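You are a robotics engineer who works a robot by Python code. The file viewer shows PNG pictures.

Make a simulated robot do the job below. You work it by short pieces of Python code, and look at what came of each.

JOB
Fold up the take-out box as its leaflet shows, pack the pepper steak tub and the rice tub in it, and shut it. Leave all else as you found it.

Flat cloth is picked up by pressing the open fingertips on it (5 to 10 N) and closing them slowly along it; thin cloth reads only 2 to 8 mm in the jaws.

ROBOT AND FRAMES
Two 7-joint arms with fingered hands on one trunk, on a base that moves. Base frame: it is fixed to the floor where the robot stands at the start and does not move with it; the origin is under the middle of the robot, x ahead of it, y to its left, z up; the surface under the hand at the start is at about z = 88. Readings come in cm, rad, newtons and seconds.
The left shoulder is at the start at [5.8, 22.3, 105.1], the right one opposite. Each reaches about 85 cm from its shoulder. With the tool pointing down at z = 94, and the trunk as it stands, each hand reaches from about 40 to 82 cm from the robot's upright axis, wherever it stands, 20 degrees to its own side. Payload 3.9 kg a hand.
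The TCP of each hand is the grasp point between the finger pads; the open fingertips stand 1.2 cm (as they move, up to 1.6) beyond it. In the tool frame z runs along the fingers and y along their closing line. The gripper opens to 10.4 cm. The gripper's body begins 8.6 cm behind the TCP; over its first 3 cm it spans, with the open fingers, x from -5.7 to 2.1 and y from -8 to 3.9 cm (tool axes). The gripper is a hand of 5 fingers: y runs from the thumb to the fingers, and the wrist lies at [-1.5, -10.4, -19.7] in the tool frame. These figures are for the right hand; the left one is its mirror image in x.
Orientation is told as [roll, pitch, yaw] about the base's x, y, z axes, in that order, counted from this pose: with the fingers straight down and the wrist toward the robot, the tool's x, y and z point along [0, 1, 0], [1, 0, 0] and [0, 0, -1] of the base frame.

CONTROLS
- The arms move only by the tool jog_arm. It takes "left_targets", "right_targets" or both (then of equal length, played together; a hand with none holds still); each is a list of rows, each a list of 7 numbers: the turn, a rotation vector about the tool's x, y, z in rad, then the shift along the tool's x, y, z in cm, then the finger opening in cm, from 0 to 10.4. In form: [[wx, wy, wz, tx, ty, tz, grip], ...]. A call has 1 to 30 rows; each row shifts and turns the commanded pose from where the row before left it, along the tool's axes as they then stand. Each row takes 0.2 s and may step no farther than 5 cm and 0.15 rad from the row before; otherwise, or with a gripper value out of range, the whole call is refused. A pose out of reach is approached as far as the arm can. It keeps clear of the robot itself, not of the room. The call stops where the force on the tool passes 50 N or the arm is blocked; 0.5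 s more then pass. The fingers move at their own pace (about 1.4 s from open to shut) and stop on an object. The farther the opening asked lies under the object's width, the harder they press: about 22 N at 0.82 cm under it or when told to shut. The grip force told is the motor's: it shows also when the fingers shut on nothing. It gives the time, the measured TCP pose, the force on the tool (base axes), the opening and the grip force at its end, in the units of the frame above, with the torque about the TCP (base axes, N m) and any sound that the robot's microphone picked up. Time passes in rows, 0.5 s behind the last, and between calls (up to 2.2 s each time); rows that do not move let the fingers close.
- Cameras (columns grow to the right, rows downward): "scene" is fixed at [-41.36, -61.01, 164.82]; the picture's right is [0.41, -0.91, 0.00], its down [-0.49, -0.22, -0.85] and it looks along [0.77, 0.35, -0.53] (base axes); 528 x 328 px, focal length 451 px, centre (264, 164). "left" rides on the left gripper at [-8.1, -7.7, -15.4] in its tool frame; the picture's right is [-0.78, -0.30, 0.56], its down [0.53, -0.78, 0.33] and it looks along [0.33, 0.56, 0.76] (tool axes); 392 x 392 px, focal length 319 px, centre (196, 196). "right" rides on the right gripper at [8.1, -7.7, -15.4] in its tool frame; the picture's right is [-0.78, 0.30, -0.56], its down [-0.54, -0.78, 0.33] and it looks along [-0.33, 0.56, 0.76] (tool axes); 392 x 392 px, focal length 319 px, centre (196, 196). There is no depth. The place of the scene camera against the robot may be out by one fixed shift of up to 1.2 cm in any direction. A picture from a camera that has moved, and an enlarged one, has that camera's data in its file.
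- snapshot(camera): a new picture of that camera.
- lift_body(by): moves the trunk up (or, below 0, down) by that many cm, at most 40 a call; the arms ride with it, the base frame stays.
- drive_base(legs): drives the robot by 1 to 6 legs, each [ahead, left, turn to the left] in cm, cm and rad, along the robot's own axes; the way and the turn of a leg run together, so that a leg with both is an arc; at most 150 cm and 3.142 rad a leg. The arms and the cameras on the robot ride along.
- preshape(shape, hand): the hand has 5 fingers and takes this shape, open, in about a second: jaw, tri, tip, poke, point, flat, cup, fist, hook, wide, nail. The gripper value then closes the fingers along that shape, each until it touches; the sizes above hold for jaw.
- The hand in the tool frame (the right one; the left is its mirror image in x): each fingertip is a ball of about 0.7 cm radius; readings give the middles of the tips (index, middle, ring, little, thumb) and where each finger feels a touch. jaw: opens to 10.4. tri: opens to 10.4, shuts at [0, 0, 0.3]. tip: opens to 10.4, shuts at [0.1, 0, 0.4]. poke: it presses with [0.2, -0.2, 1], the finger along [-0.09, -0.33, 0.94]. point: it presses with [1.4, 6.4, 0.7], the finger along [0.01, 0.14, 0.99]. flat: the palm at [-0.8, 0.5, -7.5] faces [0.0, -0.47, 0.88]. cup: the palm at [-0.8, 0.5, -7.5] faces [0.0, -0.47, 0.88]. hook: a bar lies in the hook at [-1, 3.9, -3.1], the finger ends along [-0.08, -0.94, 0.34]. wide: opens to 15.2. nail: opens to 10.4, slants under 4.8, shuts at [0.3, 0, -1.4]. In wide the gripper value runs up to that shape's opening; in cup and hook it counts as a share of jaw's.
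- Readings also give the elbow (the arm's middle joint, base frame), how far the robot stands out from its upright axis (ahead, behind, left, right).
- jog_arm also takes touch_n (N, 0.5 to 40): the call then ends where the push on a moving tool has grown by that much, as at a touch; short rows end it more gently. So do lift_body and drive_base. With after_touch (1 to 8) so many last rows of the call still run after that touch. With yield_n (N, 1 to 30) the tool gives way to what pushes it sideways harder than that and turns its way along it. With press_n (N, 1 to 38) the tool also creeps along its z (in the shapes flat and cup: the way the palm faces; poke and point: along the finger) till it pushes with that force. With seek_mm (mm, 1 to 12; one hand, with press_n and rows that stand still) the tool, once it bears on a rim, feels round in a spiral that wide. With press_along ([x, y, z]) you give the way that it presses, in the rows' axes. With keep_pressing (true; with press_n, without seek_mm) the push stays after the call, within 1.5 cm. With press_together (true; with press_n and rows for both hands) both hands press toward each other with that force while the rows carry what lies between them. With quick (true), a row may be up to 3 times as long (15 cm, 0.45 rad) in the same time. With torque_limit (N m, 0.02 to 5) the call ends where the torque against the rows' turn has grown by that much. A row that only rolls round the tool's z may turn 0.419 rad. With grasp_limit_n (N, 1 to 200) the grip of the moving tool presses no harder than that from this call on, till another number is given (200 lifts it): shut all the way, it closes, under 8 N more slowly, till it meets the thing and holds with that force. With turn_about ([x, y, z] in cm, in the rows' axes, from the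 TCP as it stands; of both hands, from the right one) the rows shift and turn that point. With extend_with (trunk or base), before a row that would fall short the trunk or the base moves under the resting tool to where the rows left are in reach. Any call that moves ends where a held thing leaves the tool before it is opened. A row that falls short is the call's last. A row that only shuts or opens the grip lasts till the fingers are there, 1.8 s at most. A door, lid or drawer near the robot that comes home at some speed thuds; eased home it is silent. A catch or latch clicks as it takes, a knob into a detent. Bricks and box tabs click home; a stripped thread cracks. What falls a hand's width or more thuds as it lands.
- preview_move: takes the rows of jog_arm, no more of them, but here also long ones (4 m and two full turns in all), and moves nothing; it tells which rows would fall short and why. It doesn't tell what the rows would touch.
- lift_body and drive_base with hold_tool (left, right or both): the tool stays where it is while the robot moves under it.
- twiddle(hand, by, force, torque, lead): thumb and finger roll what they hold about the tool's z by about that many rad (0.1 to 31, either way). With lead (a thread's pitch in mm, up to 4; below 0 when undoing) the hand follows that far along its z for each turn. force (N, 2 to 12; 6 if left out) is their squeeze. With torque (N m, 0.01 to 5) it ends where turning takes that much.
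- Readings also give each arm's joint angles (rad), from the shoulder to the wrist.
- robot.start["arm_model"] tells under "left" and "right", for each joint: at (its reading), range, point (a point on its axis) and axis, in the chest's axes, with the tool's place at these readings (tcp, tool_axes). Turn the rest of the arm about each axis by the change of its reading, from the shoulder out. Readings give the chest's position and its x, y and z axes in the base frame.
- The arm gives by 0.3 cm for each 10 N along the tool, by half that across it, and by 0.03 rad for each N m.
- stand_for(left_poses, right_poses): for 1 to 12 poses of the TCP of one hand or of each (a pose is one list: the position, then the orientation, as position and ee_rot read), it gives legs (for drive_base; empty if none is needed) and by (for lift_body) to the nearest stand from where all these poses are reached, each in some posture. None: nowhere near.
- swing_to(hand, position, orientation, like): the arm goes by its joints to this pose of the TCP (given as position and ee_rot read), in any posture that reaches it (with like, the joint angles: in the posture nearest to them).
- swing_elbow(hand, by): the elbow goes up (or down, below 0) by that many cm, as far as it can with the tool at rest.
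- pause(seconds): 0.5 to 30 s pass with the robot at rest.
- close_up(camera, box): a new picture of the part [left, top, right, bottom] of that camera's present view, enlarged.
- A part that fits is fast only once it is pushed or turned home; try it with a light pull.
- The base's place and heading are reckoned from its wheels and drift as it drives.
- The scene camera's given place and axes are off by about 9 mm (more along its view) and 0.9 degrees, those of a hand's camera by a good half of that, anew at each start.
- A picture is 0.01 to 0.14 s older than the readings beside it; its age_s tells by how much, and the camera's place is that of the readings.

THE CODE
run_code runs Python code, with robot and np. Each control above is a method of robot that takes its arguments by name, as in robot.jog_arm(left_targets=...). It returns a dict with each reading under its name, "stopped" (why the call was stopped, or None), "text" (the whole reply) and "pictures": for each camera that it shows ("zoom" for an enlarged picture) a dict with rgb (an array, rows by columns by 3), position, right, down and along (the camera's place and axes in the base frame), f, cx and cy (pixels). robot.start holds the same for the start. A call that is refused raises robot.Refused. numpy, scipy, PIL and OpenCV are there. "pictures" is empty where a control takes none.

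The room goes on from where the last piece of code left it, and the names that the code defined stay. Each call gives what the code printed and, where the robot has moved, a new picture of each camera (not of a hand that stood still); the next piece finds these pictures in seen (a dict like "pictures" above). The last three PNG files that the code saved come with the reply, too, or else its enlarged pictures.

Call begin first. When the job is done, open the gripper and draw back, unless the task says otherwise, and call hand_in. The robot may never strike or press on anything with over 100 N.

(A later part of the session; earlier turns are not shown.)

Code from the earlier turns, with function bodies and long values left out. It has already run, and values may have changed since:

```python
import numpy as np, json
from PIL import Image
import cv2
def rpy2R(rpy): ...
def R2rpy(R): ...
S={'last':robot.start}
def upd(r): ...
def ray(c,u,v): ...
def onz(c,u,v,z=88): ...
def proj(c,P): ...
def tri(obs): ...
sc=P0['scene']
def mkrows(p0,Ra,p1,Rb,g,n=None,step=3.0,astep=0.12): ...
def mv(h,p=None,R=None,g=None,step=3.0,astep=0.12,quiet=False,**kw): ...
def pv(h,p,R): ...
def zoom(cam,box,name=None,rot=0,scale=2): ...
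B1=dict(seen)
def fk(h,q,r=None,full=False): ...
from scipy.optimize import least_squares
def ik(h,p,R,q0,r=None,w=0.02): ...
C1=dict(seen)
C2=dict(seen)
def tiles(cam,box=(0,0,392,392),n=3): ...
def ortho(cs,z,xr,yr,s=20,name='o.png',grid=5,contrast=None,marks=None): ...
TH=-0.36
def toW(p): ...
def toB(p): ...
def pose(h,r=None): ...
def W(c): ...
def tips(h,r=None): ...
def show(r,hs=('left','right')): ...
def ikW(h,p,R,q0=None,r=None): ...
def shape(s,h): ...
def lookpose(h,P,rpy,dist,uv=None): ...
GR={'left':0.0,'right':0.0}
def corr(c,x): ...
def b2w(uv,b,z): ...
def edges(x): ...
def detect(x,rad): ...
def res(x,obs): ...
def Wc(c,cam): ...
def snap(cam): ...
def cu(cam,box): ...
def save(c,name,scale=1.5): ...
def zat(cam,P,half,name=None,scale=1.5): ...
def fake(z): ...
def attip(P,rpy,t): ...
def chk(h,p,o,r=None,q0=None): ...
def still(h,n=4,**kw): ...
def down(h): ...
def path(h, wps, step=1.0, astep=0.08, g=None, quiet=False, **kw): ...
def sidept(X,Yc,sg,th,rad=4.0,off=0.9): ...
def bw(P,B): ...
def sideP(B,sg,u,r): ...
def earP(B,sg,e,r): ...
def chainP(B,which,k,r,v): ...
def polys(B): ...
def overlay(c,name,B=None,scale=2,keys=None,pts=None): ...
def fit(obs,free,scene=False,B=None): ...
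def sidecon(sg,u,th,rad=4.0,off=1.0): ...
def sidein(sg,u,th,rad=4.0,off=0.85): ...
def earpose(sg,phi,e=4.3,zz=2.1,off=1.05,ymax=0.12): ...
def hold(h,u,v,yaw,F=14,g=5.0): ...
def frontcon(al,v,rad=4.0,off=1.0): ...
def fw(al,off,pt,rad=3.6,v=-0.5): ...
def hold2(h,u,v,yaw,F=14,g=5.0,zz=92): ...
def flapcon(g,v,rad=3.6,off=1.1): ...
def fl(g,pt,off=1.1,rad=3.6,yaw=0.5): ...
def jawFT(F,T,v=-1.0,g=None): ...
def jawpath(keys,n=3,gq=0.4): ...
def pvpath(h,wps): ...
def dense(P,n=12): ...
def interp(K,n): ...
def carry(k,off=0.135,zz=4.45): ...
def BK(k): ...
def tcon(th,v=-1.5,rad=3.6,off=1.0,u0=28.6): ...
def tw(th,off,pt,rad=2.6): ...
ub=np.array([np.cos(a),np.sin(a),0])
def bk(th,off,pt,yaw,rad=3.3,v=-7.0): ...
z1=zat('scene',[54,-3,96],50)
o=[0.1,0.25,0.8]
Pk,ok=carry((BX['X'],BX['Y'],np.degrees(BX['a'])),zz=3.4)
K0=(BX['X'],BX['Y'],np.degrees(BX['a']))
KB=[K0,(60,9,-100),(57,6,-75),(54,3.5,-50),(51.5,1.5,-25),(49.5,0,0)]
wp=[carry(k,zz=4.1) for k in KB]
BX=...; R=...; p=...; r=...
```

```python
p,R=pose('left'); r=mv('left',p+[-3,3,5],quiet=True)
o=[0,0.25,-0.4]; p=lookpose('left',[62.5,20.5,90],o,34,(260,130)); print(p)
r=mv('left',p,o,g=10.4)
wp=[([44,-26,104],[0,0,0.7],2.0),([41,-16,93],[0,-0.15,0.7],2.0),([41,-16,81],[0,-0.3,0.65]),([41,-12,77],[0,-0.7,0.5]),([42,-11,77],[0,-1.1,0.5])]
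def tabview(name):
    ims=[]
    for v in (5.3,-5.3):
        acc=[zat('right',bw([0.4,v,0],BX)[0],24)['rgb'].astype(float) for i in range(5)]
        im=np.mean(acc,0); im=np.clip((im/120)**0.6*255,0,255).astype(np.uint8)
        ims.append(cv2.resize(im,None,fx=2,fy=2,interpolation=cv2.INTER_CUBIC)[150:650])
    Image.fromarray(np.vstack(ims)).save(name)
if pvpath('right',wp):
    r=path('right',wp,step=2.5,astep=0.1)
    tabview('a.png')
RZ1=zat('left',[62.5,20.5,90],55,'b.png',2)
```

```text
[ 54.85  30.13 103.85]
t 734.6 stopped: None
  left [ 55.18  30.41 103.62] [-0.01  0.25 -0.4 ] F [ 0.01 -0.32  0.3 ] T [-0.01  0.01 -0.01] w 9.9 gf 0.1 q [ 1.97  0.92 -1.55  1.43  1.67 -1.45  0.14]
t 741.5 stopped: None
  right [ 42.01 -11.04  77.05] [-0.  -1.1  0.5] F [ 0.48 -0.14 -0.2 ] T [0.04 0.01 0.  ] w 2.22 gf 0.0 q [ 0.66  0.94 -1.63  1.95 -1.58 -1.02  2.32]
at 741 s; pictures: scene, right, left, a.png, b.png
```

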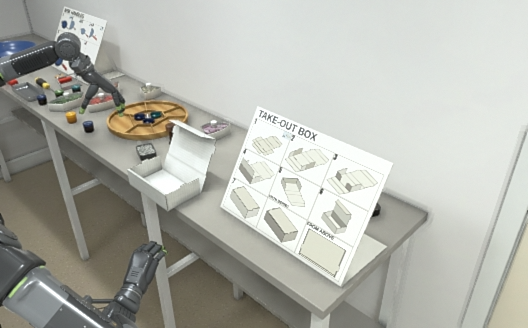

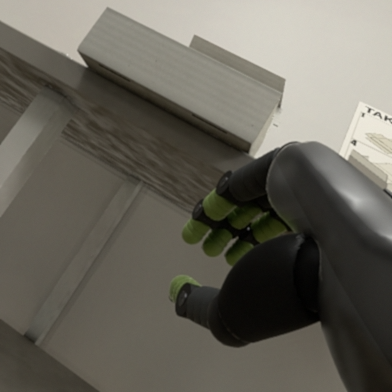

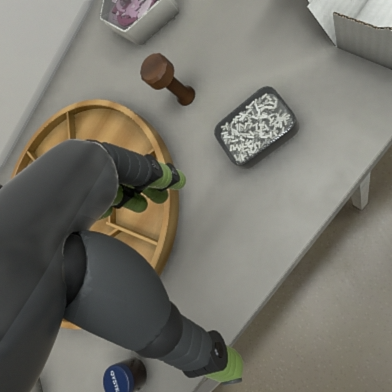

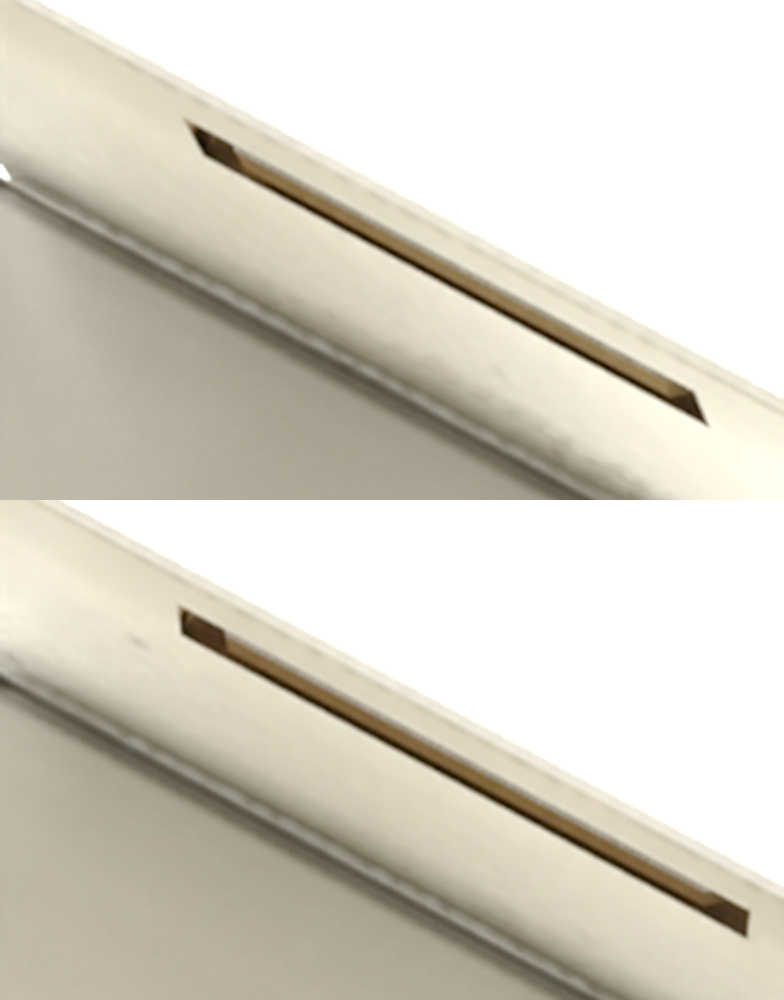

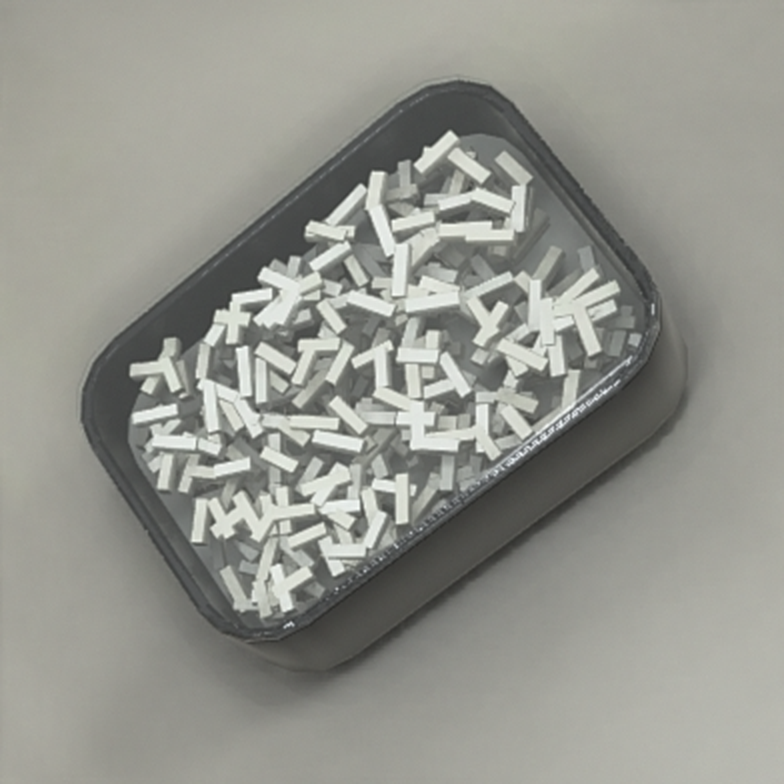

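```python
wp=[([41,-12,77],[0,-0.7,0.5]),([41,-16,81],[0,-0.3,0.65]),([41,-17,93],[0,-0.15,0.7]),([42,-30,108],[0,0,0.5])]
if pvpath('right',wp): r=path('right',wp,step=2.5,astep=0.1)
Pk,ok=carry((49.5,-0.1,0),zz=3.4)
r=mv('left',[48,8,104],ok,g=3.0,quiet=True)
r=path('left',[(Pk+[0,0,6],ok),(Pk,ok)],step=1.0,touch_n=4)
GR['left']=0.0; r=still('left',5); show(r,('left',))
r=path('left',[carry((49.5,-0.1,0),zz=3.9),carry((54.0,-0.5,0),zz=3.9)],step=0.5,touch_n=6)
r=path('left',[carry((54.0,-0.5,0),zz=3.25)],step=0.15,touch_n=2.5)
GR['left']=3.0; r=still('left',4); show(r,('left',))
p,R=pose('left'); r=path('left',[(p+[0,0,6],R),(p+[-6,8,14],R)],step=1.5,touch_n=4)
BX=BK((54.0,-0.5,0))
cB,cC,cA=Wc(B1['right'],'right'),Wc(C2['right'],'right'),Wc(C1['right'],'right')
print('steak',tri([(cB,22,218),(cC,189,283),(cA,21,245)]))
print('table far right corner',tri([(cB,122,198),(cA,102,236),(Wc(sc,'scene'),428,212)]))
print('leaflet TR',tri([(cB,147,338),(cA,82,320),(Wc(sc,'scene'),392,162)]))
ortho([cC],91.5,(66,104),(-66,-16),s=18,name='a.png')
overlay(snap('left'),'b.png')
```

```text
t 746.9 stopped: None
  right [ 41.72 -30.22 107.9 ] [ 0.   -0.01  0.51] F [ 0.32  0.01 -0.2 ] T [-0.02 -0.02 -0.04] w 2.22 gf 0.0 q [ 2.19  1.36 -1.62  2.04  1.76 -1.3   0.22]
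t 757.9 stopped: None
  left [49.96 -3.58 91.51] [-0.    0.   -0.14] F [-0.7   0.16  0.9 ] T [-0.02  0.02  0.01] w 2.95 gf 0.1 q [ 1.78  0.28 -1.68  1.8   1.01 -1.37  1.48]
t 760.2 stopped: None
  left [49.97 -3.59 91.53] [-0.    0.   -0.14] F [ 0.17 -1.01  0.6 ] T [-0.01 -0.04  0.03] w 0.02 gf 22.4 q [ 1.78  0.28 -1.68  1.8   1.01 -1.37  1.48]
  >> left_mean force: [-0.02, -0.06, 0.29]
  >> left_touch: [[-0.92, 0.44, 0.53], [1.08, -0.07, 0.23], [2.65, -0.26, 0.01], -, [-0.09, -0.43, 0.22]]
  >> right_mean force: [0.02, 0.0, -0.24]
t 762.9 stopped: None
  left [54.39 -4.16 92.12] [ 0.01 -0.   -0.14] F [ 0.29  0.64 -0.7 ] T [ 0.04 -0.01  0.02] w 0.02 gf 21.9 q [ 1.78  0.24 -1.68  1.62  1.04 -1.3   1.35]
  >> left_touch: [[-0.84, 0.22, 0.52], [0.99, -0.14, 0.22], [2.64, -0.28, 0.07], -, [-0.06, -0.53, 0.3]]
t 764.8 stopped: stopped in row 6 (left hand): the force on the tool changed by as much as was asked; the commanded pose now lies on the row's line, as far along as the tool got
  left [54.5  -3.93 91.54] [-0.    0.   -0.13] F [0.08 0.35 0.9 ] T [0.01 0.   0.01] w 0.02 gf 22.7 q [ 1.76  0.25 -1.68  1.62  1.03 -1.29  1.35]
  >> left_touch: [[-0.75, 0.17, 0.51], [0.98, -0.12, 0.3], [2.55, -0.41, 0.0], -, [-0.02, -0.64, 0.28]]
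t 766.8 stopped: None
  left [54.57 -3.84 91.46] [-0.    0.   -0.13] F [ 0.99  0.48 -0.5 ] T [-0.01 -0.03  0.  ] w 3.08 gf 0.1 q [ 1.76  0.25 -1.68  1.62  1.03 -1.29  1.35]
  >> left_mean force: [-0.1, -0.12, 0.14]
  >> right_mean force: [0.23, -0.14, -0.15]
t 774.8 stopped: None
  left [ 48.49   4.12 105.46] [-0.    0.   -0.13] F [0.02 0.22 0.1 ] T [0.02 0.02 0.05] w 3.08 gf 0.0 q [ 1.97  0.51 -1.49  1.9   1.28 -1.51  1.27]
steak (array([ 88.61, -48.95,  88.07]), [0.3434911144515806, 0.09471620671138081, 0.39482519095986573])
table far right corner (array([ 99.49, -62.76,  87.75]), [0.08077029812031458, 0.03242773962227626, 0.10357853743469923])
leaflet TR (array([ 74.64, -61.76, 114.76]), [0.05899102883622012, 0.07416102335065132, 0.032168726980789736])
at 775 s; pictures: scene, right, left, a.png, b.png
```

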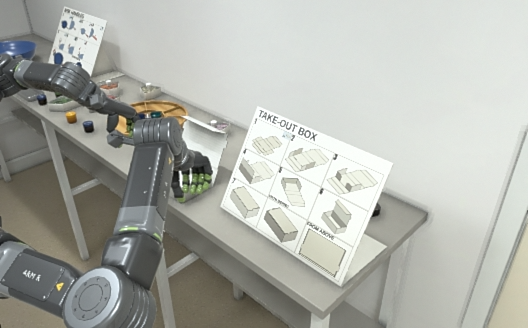

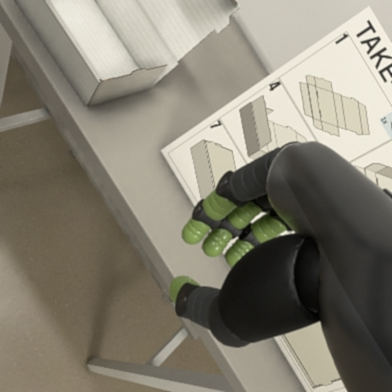

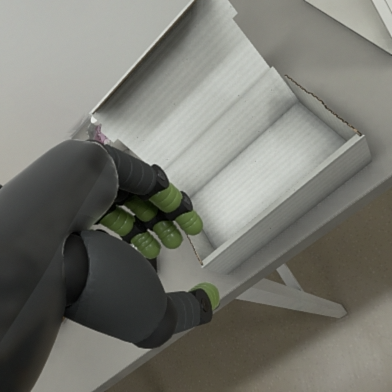

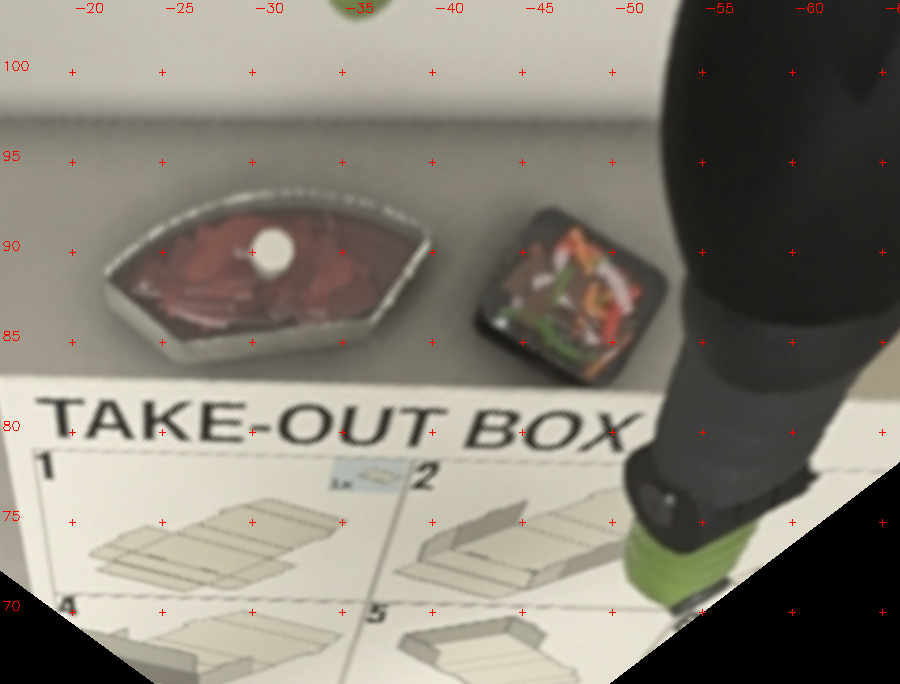

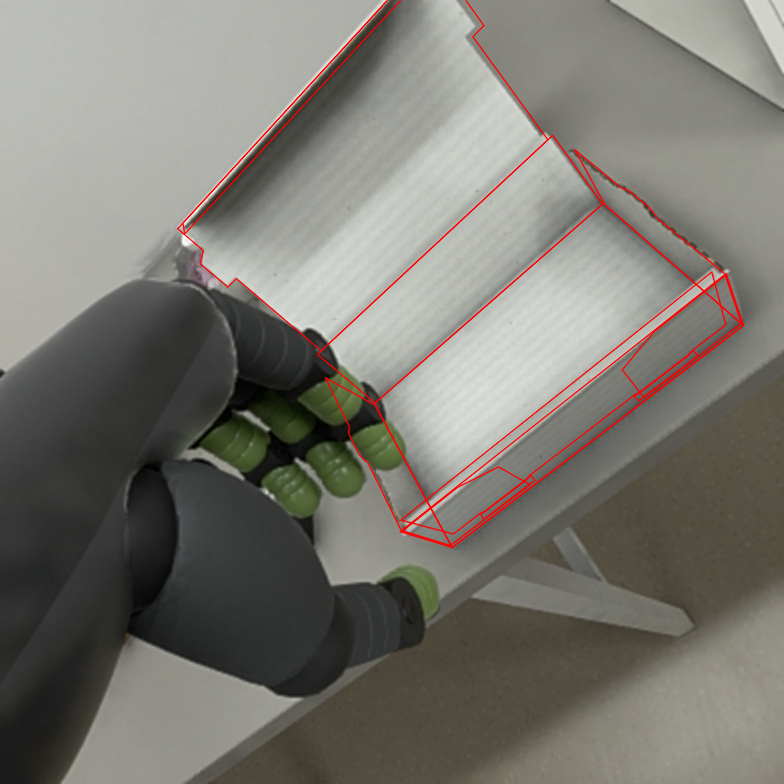

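```python
r=mv('left',[38,22,118],[0,0,-0.3],quiet=True)
wp=[([38,-42,114],[0,0.0,-0.3]),([33,-52,116],[-0.1,0.15,-0.85])]
if pvpath('right',wp): r=path('right',wp,step=3,astep=0.12)
c=snap('right')
ortho([c],0,(-90,130),(-230,0),s=3.6,name='a.png',grid=20)
s_=snap('scene'); ortho([s_],0,(-90,130),(-230,0),s=3.6,name='b.png',grid=20)
```

```text
right hand would fall short: row 7, 8 (row 7: joint 1, 6 at its end (1 is at the shoulder); short by 0.4 cm and 0.017 rad; another posture of the arm reaches the last pose; with extend_with the robot looks for a place from which the rows are in reach)
at 778 s; pictures: scene, left, a.png, b.png
```

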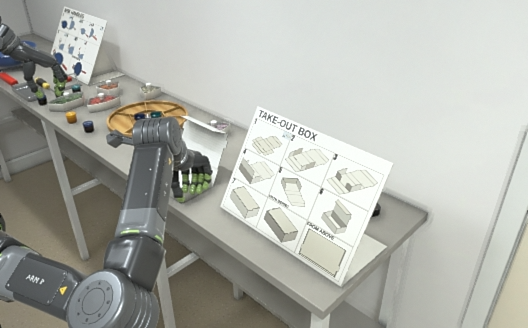

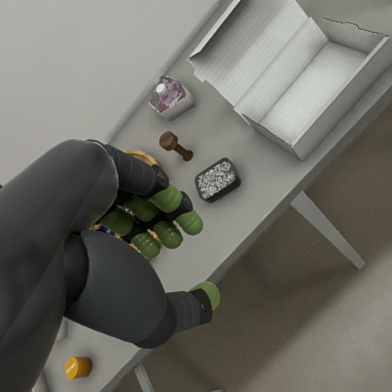

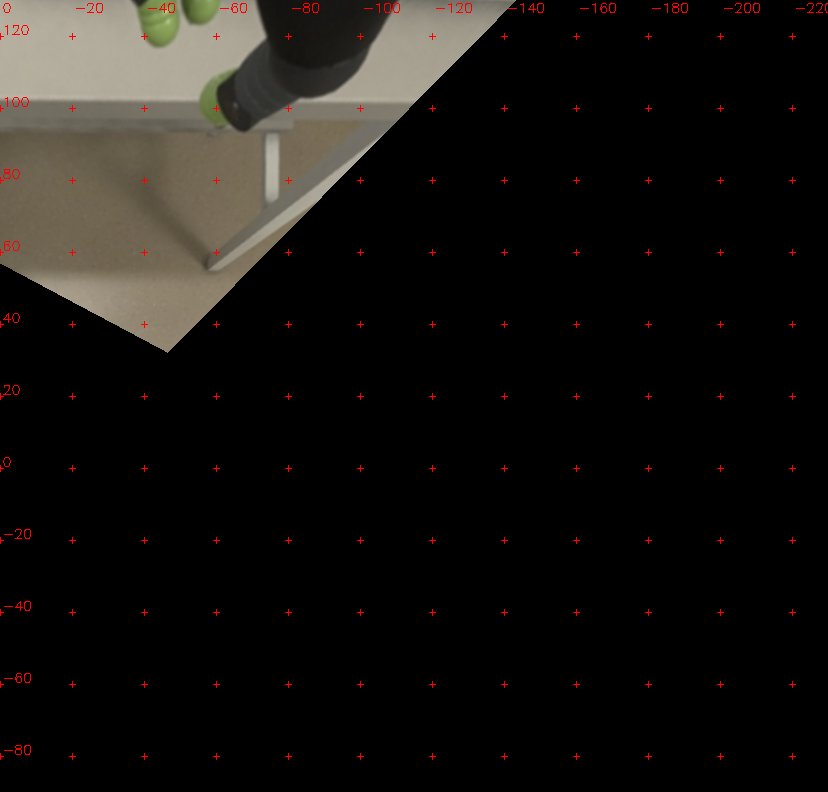

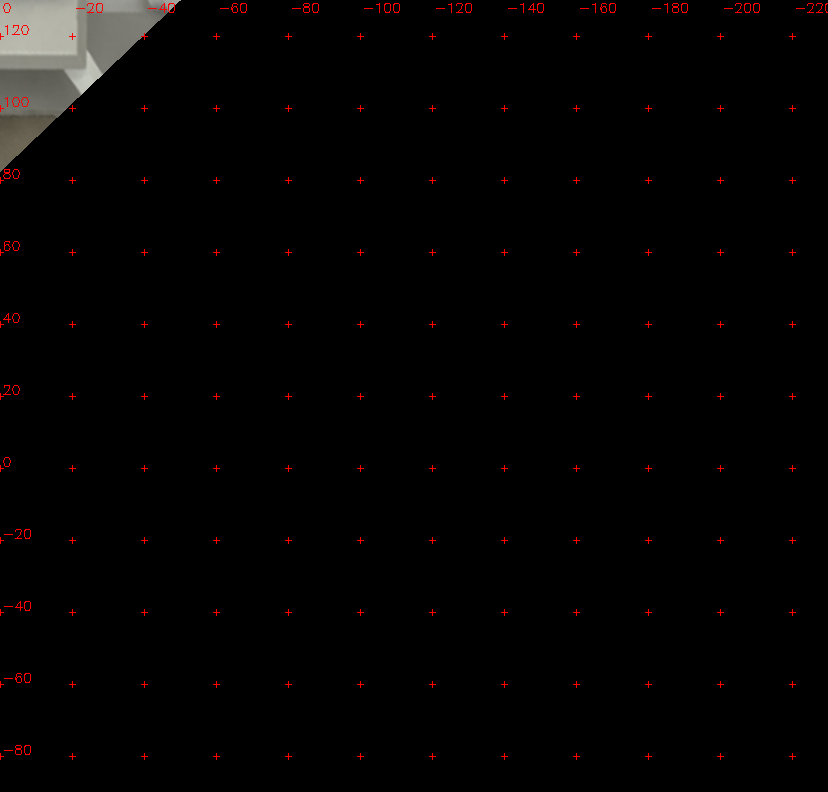

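```python
for wp in ([([40,-42,106],[0,0.0,-0.2]),([36,-56,104],[-0.1,0.2,-0.85])],[([40,-42,106],[0,0.0,-0.2]),([40,-56,104],[-0.1,0.2,-0.7])]):
    if pvpath('right',wp): r=path('right',wp,step=3,astep=0.12); break
c=snap('right')
ortho([c],0,(-90,130),(-230,0),s=3.6,name='a.png',grid=20)
```

```text
t 781.3 stopped: None
  right [ 36.19 -55.92 104.02] [-0.1   0.2  -0.85] F [ 1.02 -0.15  0.3 ] T [ 0.02 -0.02 -0.01] w 2.22 gf 0.1 q [ 2.07  1.56 -1.47  1.77  1.23 -1.88  0.87]
at 781 s; pictures: scene, right, a.png
```

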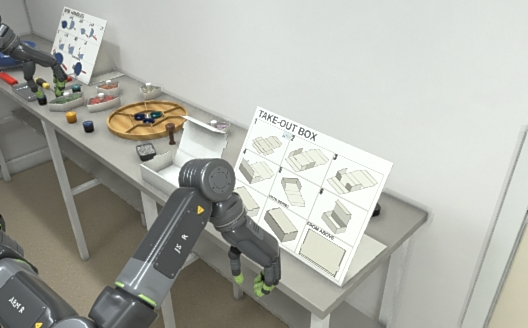

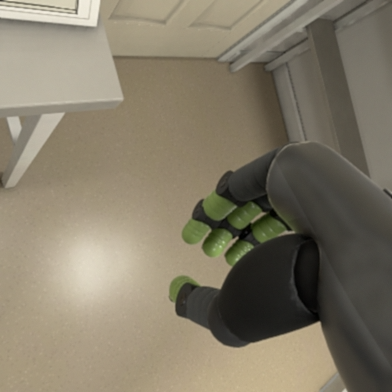

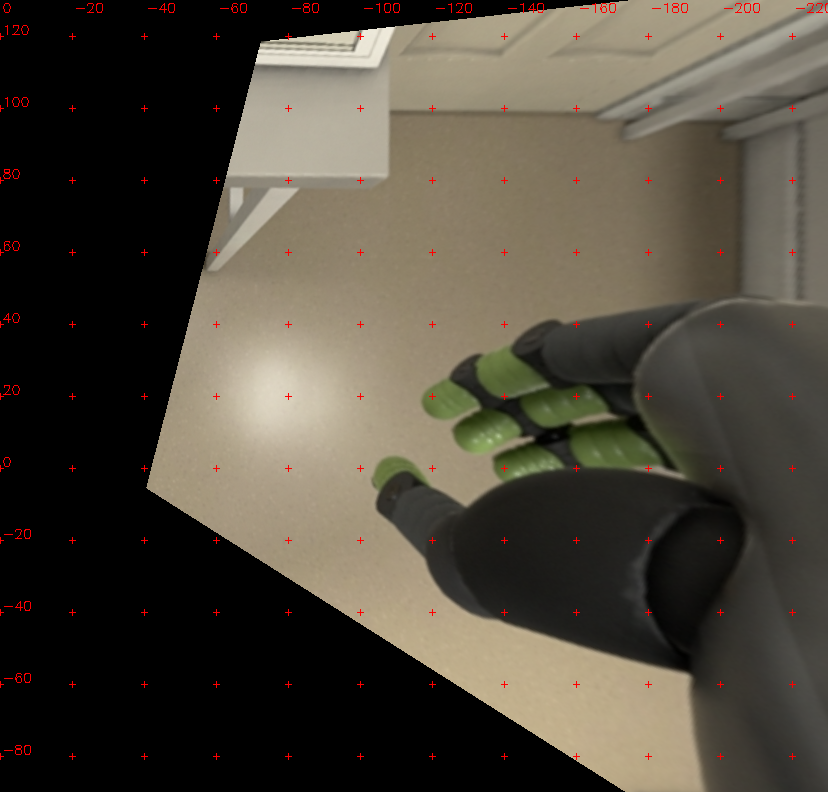

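```python
wp=[([40,-42,106],[0,0.0,-0.2]),([41,-22,110],[0,0,0.7])]
if pvpath('right',wp): r=path('right',wp,step=3,astep=0.12)
def basepose():
    x,y,h=S['last']['robot x, y, heading']; p=toW([x,y,0]); return p[0],p[1],h-TH
print(basepose())
r=upd(robot.drive_base(legs=[[0,-96,0],[0,0,0.8],[23.5,-24.3,0]])); show(r); print(basepose(),r['stands out'])
```

```text
t 784.6 stopped: None
  right [ 40.94 -21.82 109.98] [0.  0.  0.7] F [ 0.37  0.14 -0.4 ] T [-0.02 -0.01 -0.03] w 2.22 gf 0.1 q [ 2.16  1.16 -1.46  2.04  1.86 -1.34  0.26]
(np.float64(0.003522742332750199), np.float64(-0.009358968236777487), -0.008000000000000007)
t 794.2 stopped: None
  left [ 44.71 -51.46 117.89] [-0.    0.    0.52] F [ 0.08 -0.5   0.4 ] T [-0.02  0.02  0.01] w 3.08 gf 0.0 q [ 2.21  1.05 -1.19  2.02  1.77 -1.72  0.77]
  right [ 78.92 -79.45 109.94] [ 0.   -0.    1.52] F [0.21 0.29 0.5 ] T [0.02 0.01 0.01] w 2.22 gf 0.1 q [ 2.16  1.17 -1.46  2.04  1.85 -1.34  0.26]
(np.float64(35.2165911473143), np.float64(-94.29896557207245), 0.812) [47.4, 40.6, 57.1, 58.6]
at 794 s; pictures: scene, right, left
```

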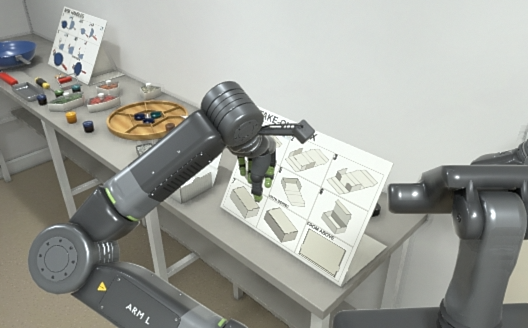

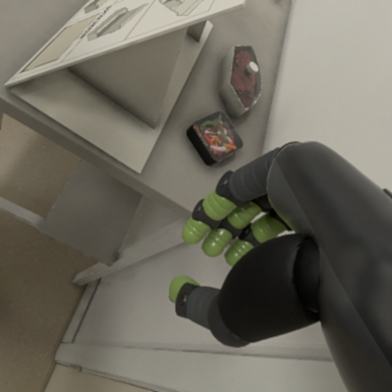

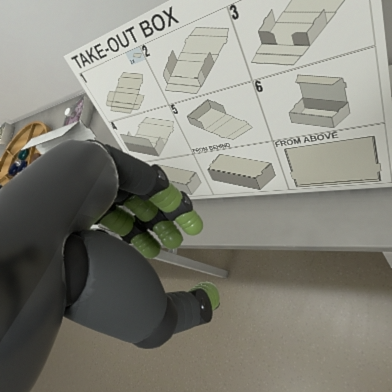

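```python
V0=snap('right'); SZ0=zat('right',[88,-48.5,90],45,'a.png',2)
o=[-0.3,0.1,2.0]
wp=[([84,-66,103],o,10.4)]
chk('right',*wp[0][:2])
if pvpath('right',wp): r=path('right',wp,step=2,astep=0.08); print(toW(r['right_elbow']))
V1=snap('right'); SZ1=zat('right',[88,-48.5,90],65,'b.png',2)
ortho([V0],88,(56,106),(-72,-20),s=14,name='c.png')
```

```text
right [ 84 -66 103] [ 1.95  0.8  -1.55  1.69  1.7  -1.17 -0.38] 0.0 elb [  86.04 -105.05  116.8 ] wr [ 83.52 -75.54 123.23]
t 796.9 stopped: None
  right [ 84.09 -66.22 103.13] [-0.3   0.1   1.99] F [-1.19 -0.24  0.  ] T [ 0.04 -0.01  0.01] w 9.92 gf 0.1 q [ 1.96  0.81 -1.54  1.7   1.7  -1.18 -0.37]
[  85.85 -105.2   116.8 ]
at 797 s; pictures: scene, right, a.png, b.png, c.png
```

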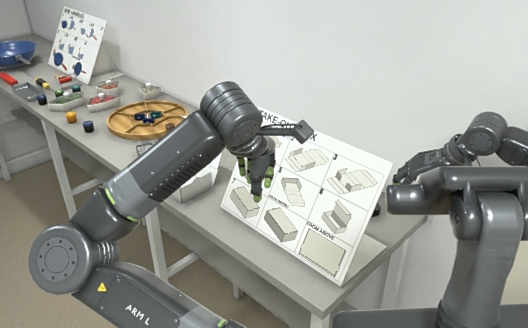

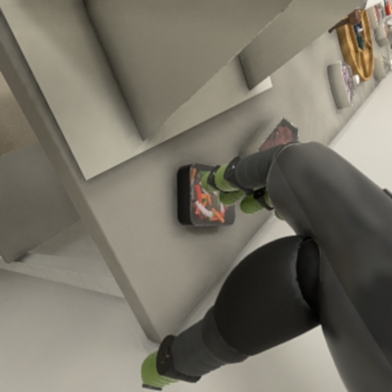

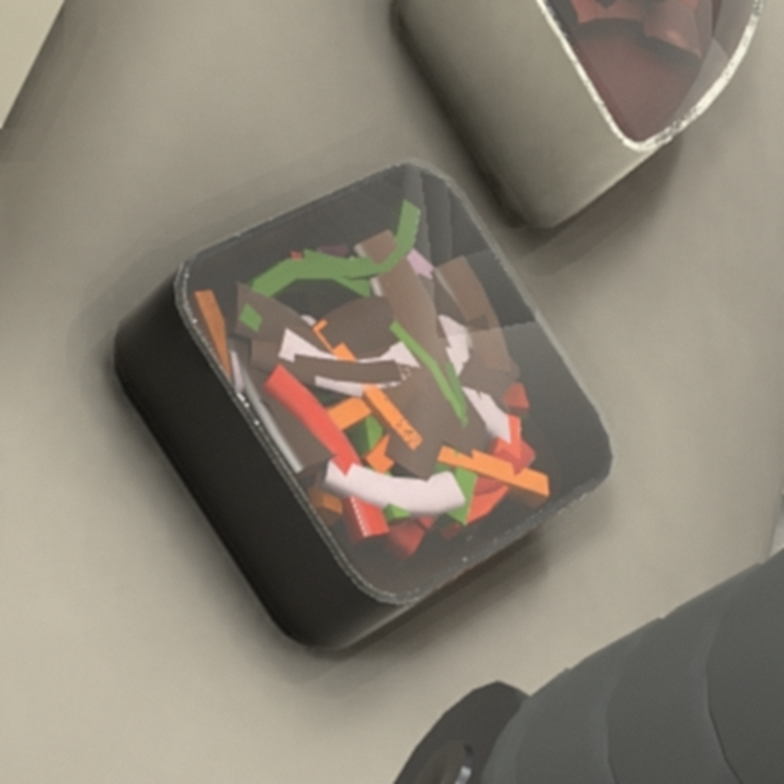

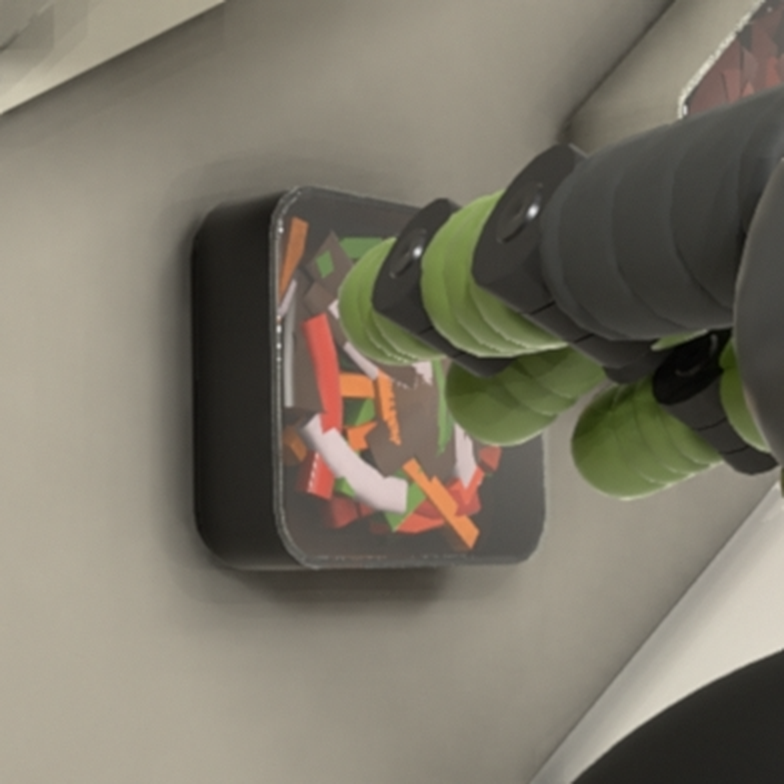

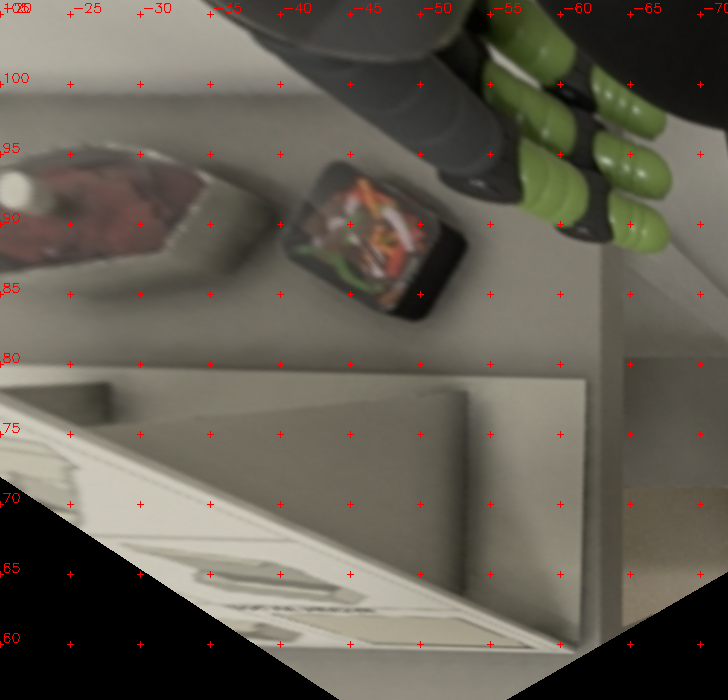

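```python
def sdf(P,x,inset=0,rc=1.2):
    c,s=np.cos(x[2]),np.sin(x[2]);d=P[:2]-x[:2];q=np.abs([c*d[0]+s*d[1],-s*d[0]+c*d[1]])-(x[3:5]/2-inset-rc)
    return np.linalg.norm(np.maximum(q,0))+min(max(q),0)-rc
def fittub(top,base,x0,zb=88.0):
    def f(x): return [sdf(onz(c,u/s,v/s,x[5]),x) for c,s,pts in top for u,v in pts]+[sdf(onz(c,u/s,v/s,zb),x,x[6]) for c,s,pts in base for u,v in pts]+[(x[6]-0.1)*0.3]
    s=least_squares(f,x0); print(np.round(s.x,3),np.round(s.fun,2)); return s.x
def tubpts(x,z,inset=0,rc=1.2):
    out=[]
    for sx,sy,a0 in ((1,1,0),(-1,1,90),(-1,-1,180),(1,-1,270)):
        for t in np.radians(a0+np.linspace(0,90,5)): out.append([sx*(x[3]/2-inset-rc)+rc*np.cos(t),sy*(x[4]/2-inset-rc)+rc*np.sin(t)])
    return b2w(np.array(out),x[:3],z)
top=[(SZ0,2,[(183,318),(350,570),(425,594),(595,492),(455,190),(603,422),(200,255),(390,168)]),(SZ1,2,[(273,240),(277,505),(325,568),(510,563),(312,187),(420,208),(544,440),(547,515)])]
base=[(SZ0,2,[(122,385),(283,630)]),(SZ1,2,[(193,255),(197,525)])]
ST=fittub(top,base,np.array([87.8,-48,1.0,9,7.2,91.5,0.1]))
print('wall',onz(V0,272,100),onz(V0,291,20),onz(V1,200,300),onz(V1,330,145))
print('leaflet base corner',onz(V0,140,173,88.3),onz(V1,86,179,88.3),'rib',onz(V0,156,127,88.3),onz(V1,144,140,88.3),'leaflet TR',ray(V0,245,3))
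print('dish corner',onz(V0,233,118),tri([(V0,243,106),(V1,268,146)]))
```

```text
[ 87.84 -48.46   1.03   8.77   7.59  90.62   0.26] [ 0.08 -0.01  0.02  0.11 -0.04 -0.07 -0.07 -0.04 -0.04 -0.02 -0.05 -0.08  0.06  0.06  0.04  0.07  0.02  0.05 -0.05 -0.03  0.05]
wall [ 99.17 -26.35  88.  ] [100.35  10.94  88.  ] [ 99.02 -55.44  88.  ] [99.5   1.47 88.  ]
leaflet base corner [ 78.76 -61.91  88.3 ] [ 78.67 -61.92  88.3 ] rib [ 78.05 -53.05  88.3 ] [ 77.87 -53.37  88.3 ] leaflet TR (array([ 70.32, -86.77, 125.76]), array([ 0.16,  0.9 , -0.4 ]))
dish corner [ 90.84 -39.63  88.  ] (array([ 77.87, -67.98, 111.64]), [0.607536575319959, 0.6075365753199299])
at 797 s; pictures: none, as the robot has not moved
```

```python
oS=[-0.55,0,2.47]
RS=rpy2R(oS); xh=RS[:,0]*[1,1,0]; xh/=np.linalg.norm(xh)
PS=np.array([ST[0],ST[1],89.65])+0.3*xh
wp=[([85.5,-61,98.5],[-0.55,0,2.3]),(PS+[0,0,5.5],oS)]
q=None
for w in wp+[(PS,oS)]: q=chk('right',*w,q0=q)
if pvpath('right',wp+[(PS,oS)]):
    r=path('right',wp[:1],step=1.5,astep=0.06,touch_n=5); print(toW(r['right_elbow']))
    r=path('right',wp[1:],step=1.0,astep=0.06,touch_n=5); print(toW(r['right_elbow'])); print(tips('right'))
def ovpts(c,name,loops,scale=2):
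    im=cv2.resize(c['rgb'],None,fx=scale,fy=scale,interpolation=cv2.INTER_CUBIC)
    for P in loops: cv2.polylines(im,[np.round((proj(c,P)*scale-.5)*16).astype(np.int32)],True,(255,0,0),1,cv2.LINE_AA,4)
    Image.fromarray(im).save(name)
V2=snap('right'); ovpts(V2,'a.png',[tubpts(ST,ST[5]),tubpts(ST,88,ST[6])])
```

```text
right [ 85.5 -61.   98.5] [ 1.76  0.82 -1.51  1.67  1.67 -0.87 -0.83] 0.0 elb [  86.62 -104.87  112.24] wr [ 85.72 -74.81 116.1 ]
   right [ 87.65 -48.69  95.15] [ 1.64  0.4  -1.39  1.    1.86 -0.97 -1.36] 0.0 elb [ 83.12 -91.53 109.24] wr [ 90.21 -62.27 112.75]
   right [ 87.65 -48.69  89.65] [ 1.55  0.4  -1.4   1.    1.84 -0.89 -1.41] 0.0 elb [ 82.99 -91.7  106.42] wr [ 90.21 -62.27 107.25]
t 800.2 stopped: None
  right [ 85.38 -61.2   98.31] [-0.55 -0.    2.3 ] F [0.32 0.01 0.1 ] T [-0.01  0.02 -0.02] w 9.92 gf 0.1 q [ 1.76  0.82 -1.51  1.67  1.67 -0.87 -0.83]
[  86.59 -105.33  112.4 ]
t 806.8 stopped: None
  right [ 87.69 -48.38  95.17] [-0.55  0.    2.47] F [-0.5  -0.08 -0.2 ] T [ 0.05 -0.01  0.  ] w 9.92 gf 0.1 q [ 1.64  0.39 -1.4   0.98  1.87 -0.96 -1.37]
[ 82.94 -91.27 109.59]
[[ 82.81 -45.01  94.53]
 [ 83.8  -43.91  95.44]
 [ 84.45 -42.82  96.63]
 [ 84.89 -42.72  99.11]
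 [ 92.5  -51.93  95.11]]
at 807 s; pictures: scene, right, a.png
```

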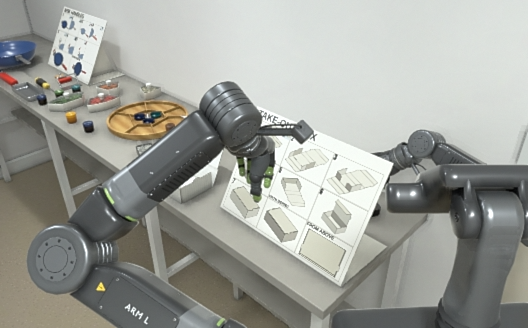

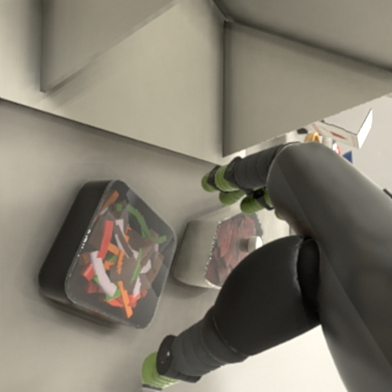

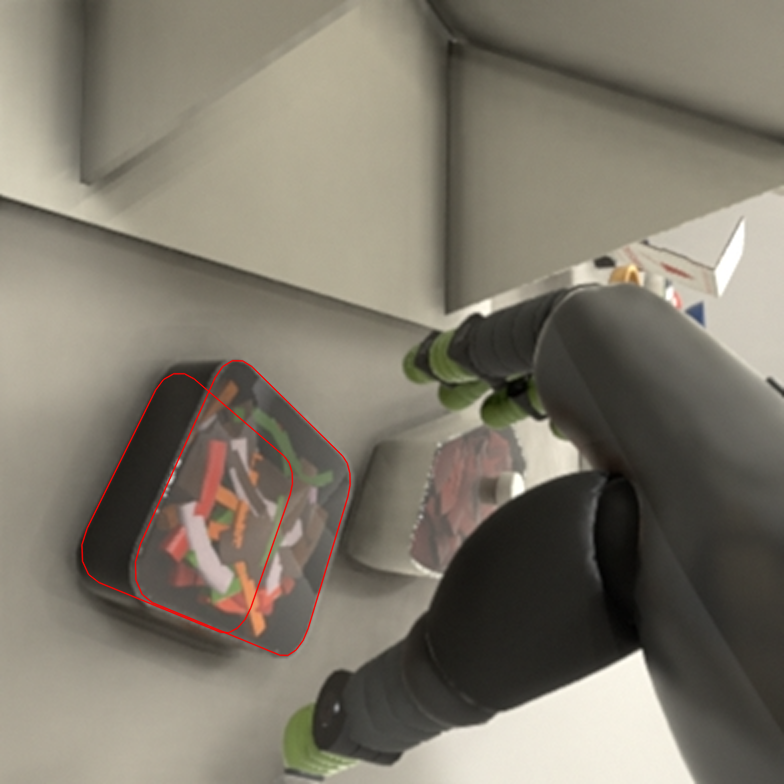

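```python
import inspect
print(pose('right'), pose('left'), GR)
c=snap('right'); save(c,'r0.png') if False else None
print(c.keys())
```

```text
(array([ 87.69, -48.38,  95.17]), array([[-0.53, -0.78,  0.32],
       [-0.67,  0.62,  0.41],
       [-0.52,  0.  , -0.85]])) (array([ 44.56, -51.48, 117.99]), array([[-0.49,  0.87,  0.  ],
       [ 0.87,  0.49, -0.  ],
       [-0.  ,  0.  , -1.  ]])) {'left': 3.0, 'right': 10.4}
dict_keys(['position', 'right', 'down', 'along', 'f', 'cx', 'cy', 'age_s', 'rgb'])
at 807 s; pictures: none, as the robot has not moved
```

```python
print(PS,oS,ST)
ovpts(snap('right'),'a.png',[tubpts(ST,ST[5])])
r=mv('right',PS,oS,step=1.0,touch_n=4)
print(tips('right'))
```

```text
[ 87.65 -48.69  89.65] [-0.55, 0, 2.47] [ 87.84 -48.46   1.03   8.77   7.59  90.62   0.26]
t 809.5 stopped: None
  right [ 87.76 -48.63  89.59] [-0.56  0.    2.47] F [0.3  0.33 0.6 ] T [-0.04  0.03  0.02] w 9.92 gf 0.0 q [ 1.56  0.41 -1.43  1.01  1.87 -0.87 -1.41]
[[ 82.89 -45.25  88.94]
 [ 83.87 -44.16  89.86]
 [ 84.52 -43.08  91.07]
 [ 84.94 -42.99  93.55]
 [ 92.55 -52.19  89.54]]
at 809 s; pictures: scene, right, a.png
```

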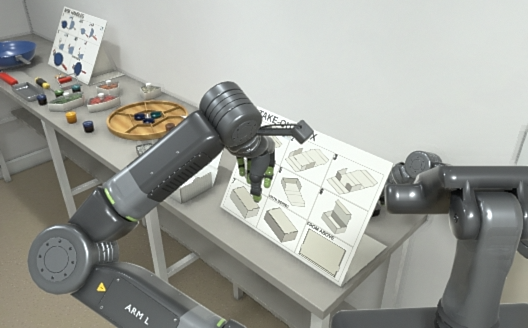

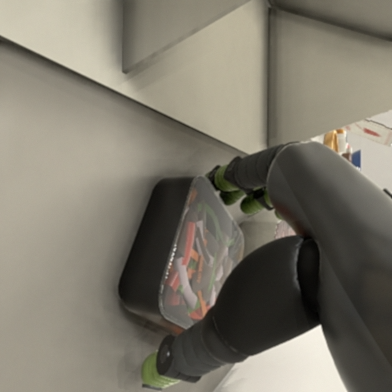

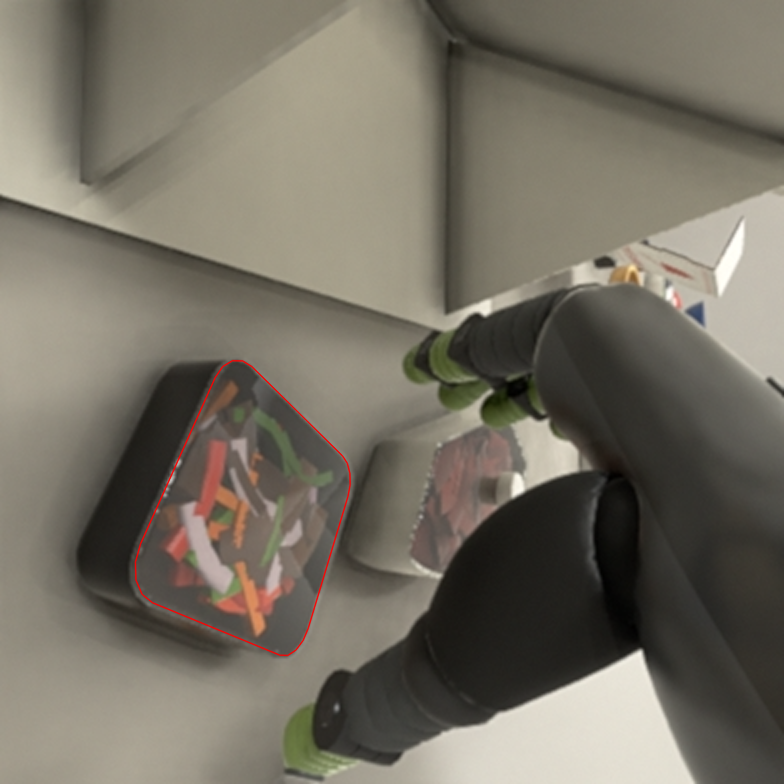

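```python
z=cu('right',[110,160,270,320]); save(z,'z.png',2)
GR['right']=0
r=robot.jog_arm(right_targets=[[0,0,0,0,0,0,0.0]]*6,grasp_limit_n=12); upd(r); show(r,('right',)); print(tips('right'))
```

```text
t 811.6 stopped: None
  right [ 87.74 -48.63  89.67] [-0.56  0.    2.47] F [-0.17  1.01  1.4 ] T [0.04 0.03 0.02] w 8.37 gf 12.5 q [ 1.57  0.41 -1.43  1.01  1.87 -0.87 -1.41]
  >> left_mean force: [-0.04, 0.12, -0.07]
  >> right_mean force: [0.22, 0.28, 0.49]
  >> right_touch: [[0.69, 3.59, -1.81], [-1.03, 3.71, 0.44], [-2.56, 3.8, 0.26], -, [0.11, -3.9, 0.1]]
[[ 83.93 -45.86  88.81]
 [ 85.17 -45.16  89.92]
 [ 85.94 -44.06  91.18]
 [ 84.9  -43.04  93.51]
 [ 91.31 -51.3   89.29]]
at 812 s; pictures: scene, right, z.png
```

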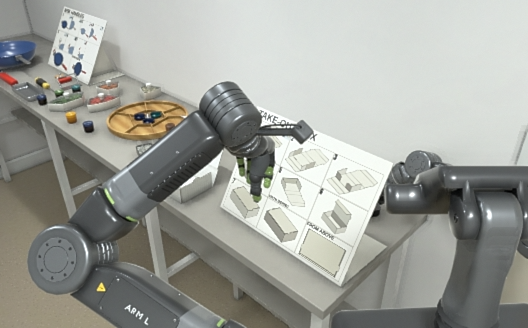

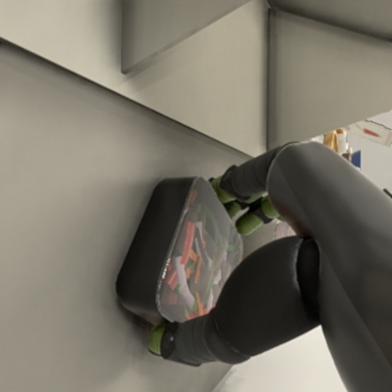

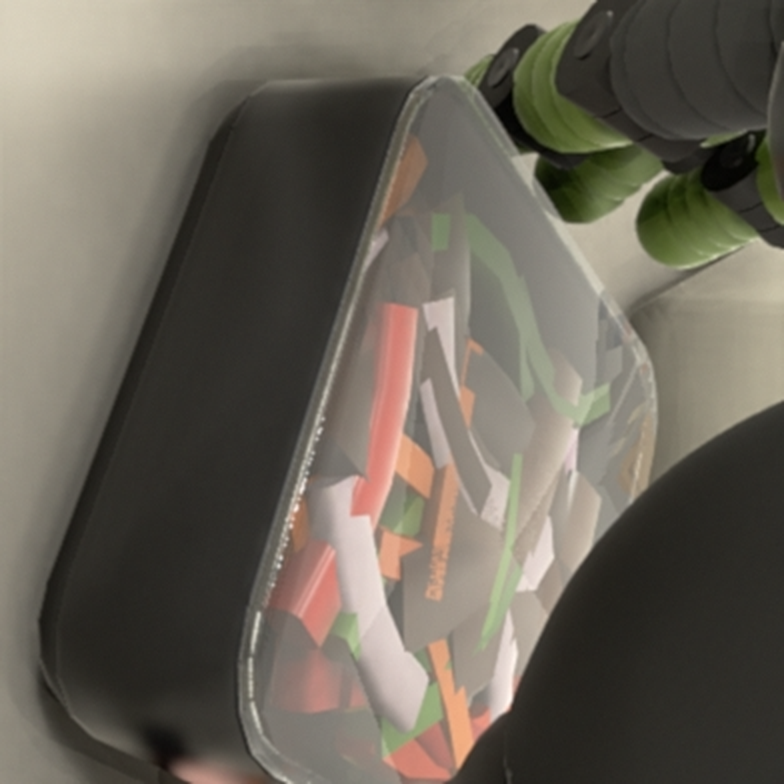

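```python
p,R=pose('right')
r=mv('right',p+[0,0,2.5],R,step=0.5)
r=upd(robot.pause(seconds=1)); show(r,('right',)); print(tips('right'))
c=snap('right'); x=np.array(ST); ovpts(c,'a.png',[tubpts(x,x[5]+2.5),tubpts(x,90.5,0.26)])
```

```text
t 813.0 stopped: None
  right [ 87.72 -48.75  92.17] [-0.56  0.    2.47] F [ 1.28 -0.27 -1.5 ] T [-0.03  0.01  0.01] w 8.16 gf 11.7 q [ 1.6   0.41 -1.42  1.02  1.86 -0.91 -1.38]
  >> right_touch: [[0.7, 3.5, -1.74], [-1.16, 3.73, 0.37], [-2.69, 3.78, 0.22], -, [0.1, -4.02, 0.17]]
t 814.0 stopped: None
  right [ 87.71 -48.74  92.13] [-0.56  0.    2.47] F [-0.33  0.3  -1.6 ] T [0.03 0.03 0.  ] w 8.16 gf 12.1 q [ 1.6   0.41 -1.42  1.02  1.86 -0.91 -1.38]
  >> left_mean force: [0.13, -0.19, -0.06]
  >> right_mean force: [0.18, 0.16, -1.51]
  >> right_touch: [[0.72, 3.53, -1.69], [-1.26, 3.62, 0.5], [-2.58, 3.85, 0.36], -, [0.06, -4.05, 0.19]]
[[ 83.9  -45.96  91.27]
 [ 85.14 -45.26  92.38]
 [ 85.81 -44.34  93.59]
 [ 84.88 -43.14  95.97]
 [ 91.35 -51.44  91.87]]
at 814 s; pictures: scene, right, a.png
```

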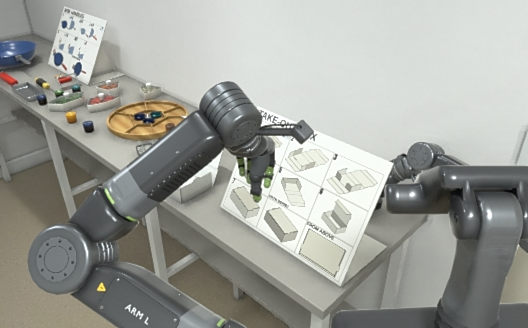

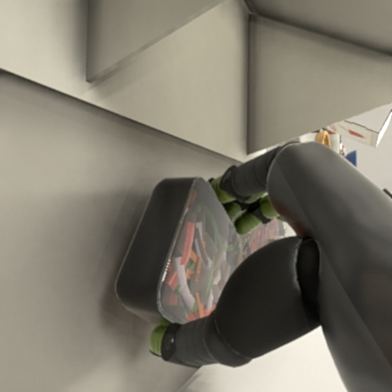

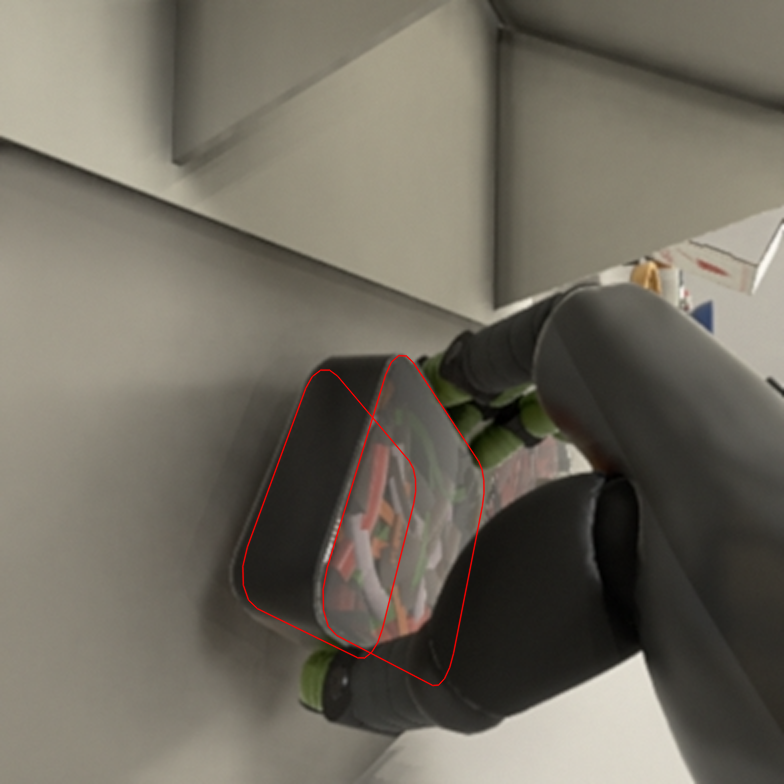

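```python
wps=[([87.7,-48.6,95.2],oS),([85.5,-61,98.5],[-0.55,0,2.3]),([84,-66,103],[-0.55,0,2.1]),([79,-79.5,110],[-0.55,0,1.52])]
print(pvpath('right',wps))
r=path('right',wps[:2],step=1.0,astep=0.05,touch_n=6)
```

```text
True
t 821.4 stopped: None
  right [ 85.44 -61.09  98.63] [-0.55  0.    2.3 ] F [ 0.81 -0.44 -1.3 ] T [-0.    0.01  0.  ] w 8.31 gf 12.1 q [ 1.75  0.82 -1.5   1.67  1.66 -0.88 -0.83]
  >> right_touch: [[0.65, 3.49, -1.67], [-1.22, 3.66, 0.42], [-2.57, 3.83, 0.44], -, [0.08, -4.03, 0.07]]
at 821 s; pictures: scene, right
```

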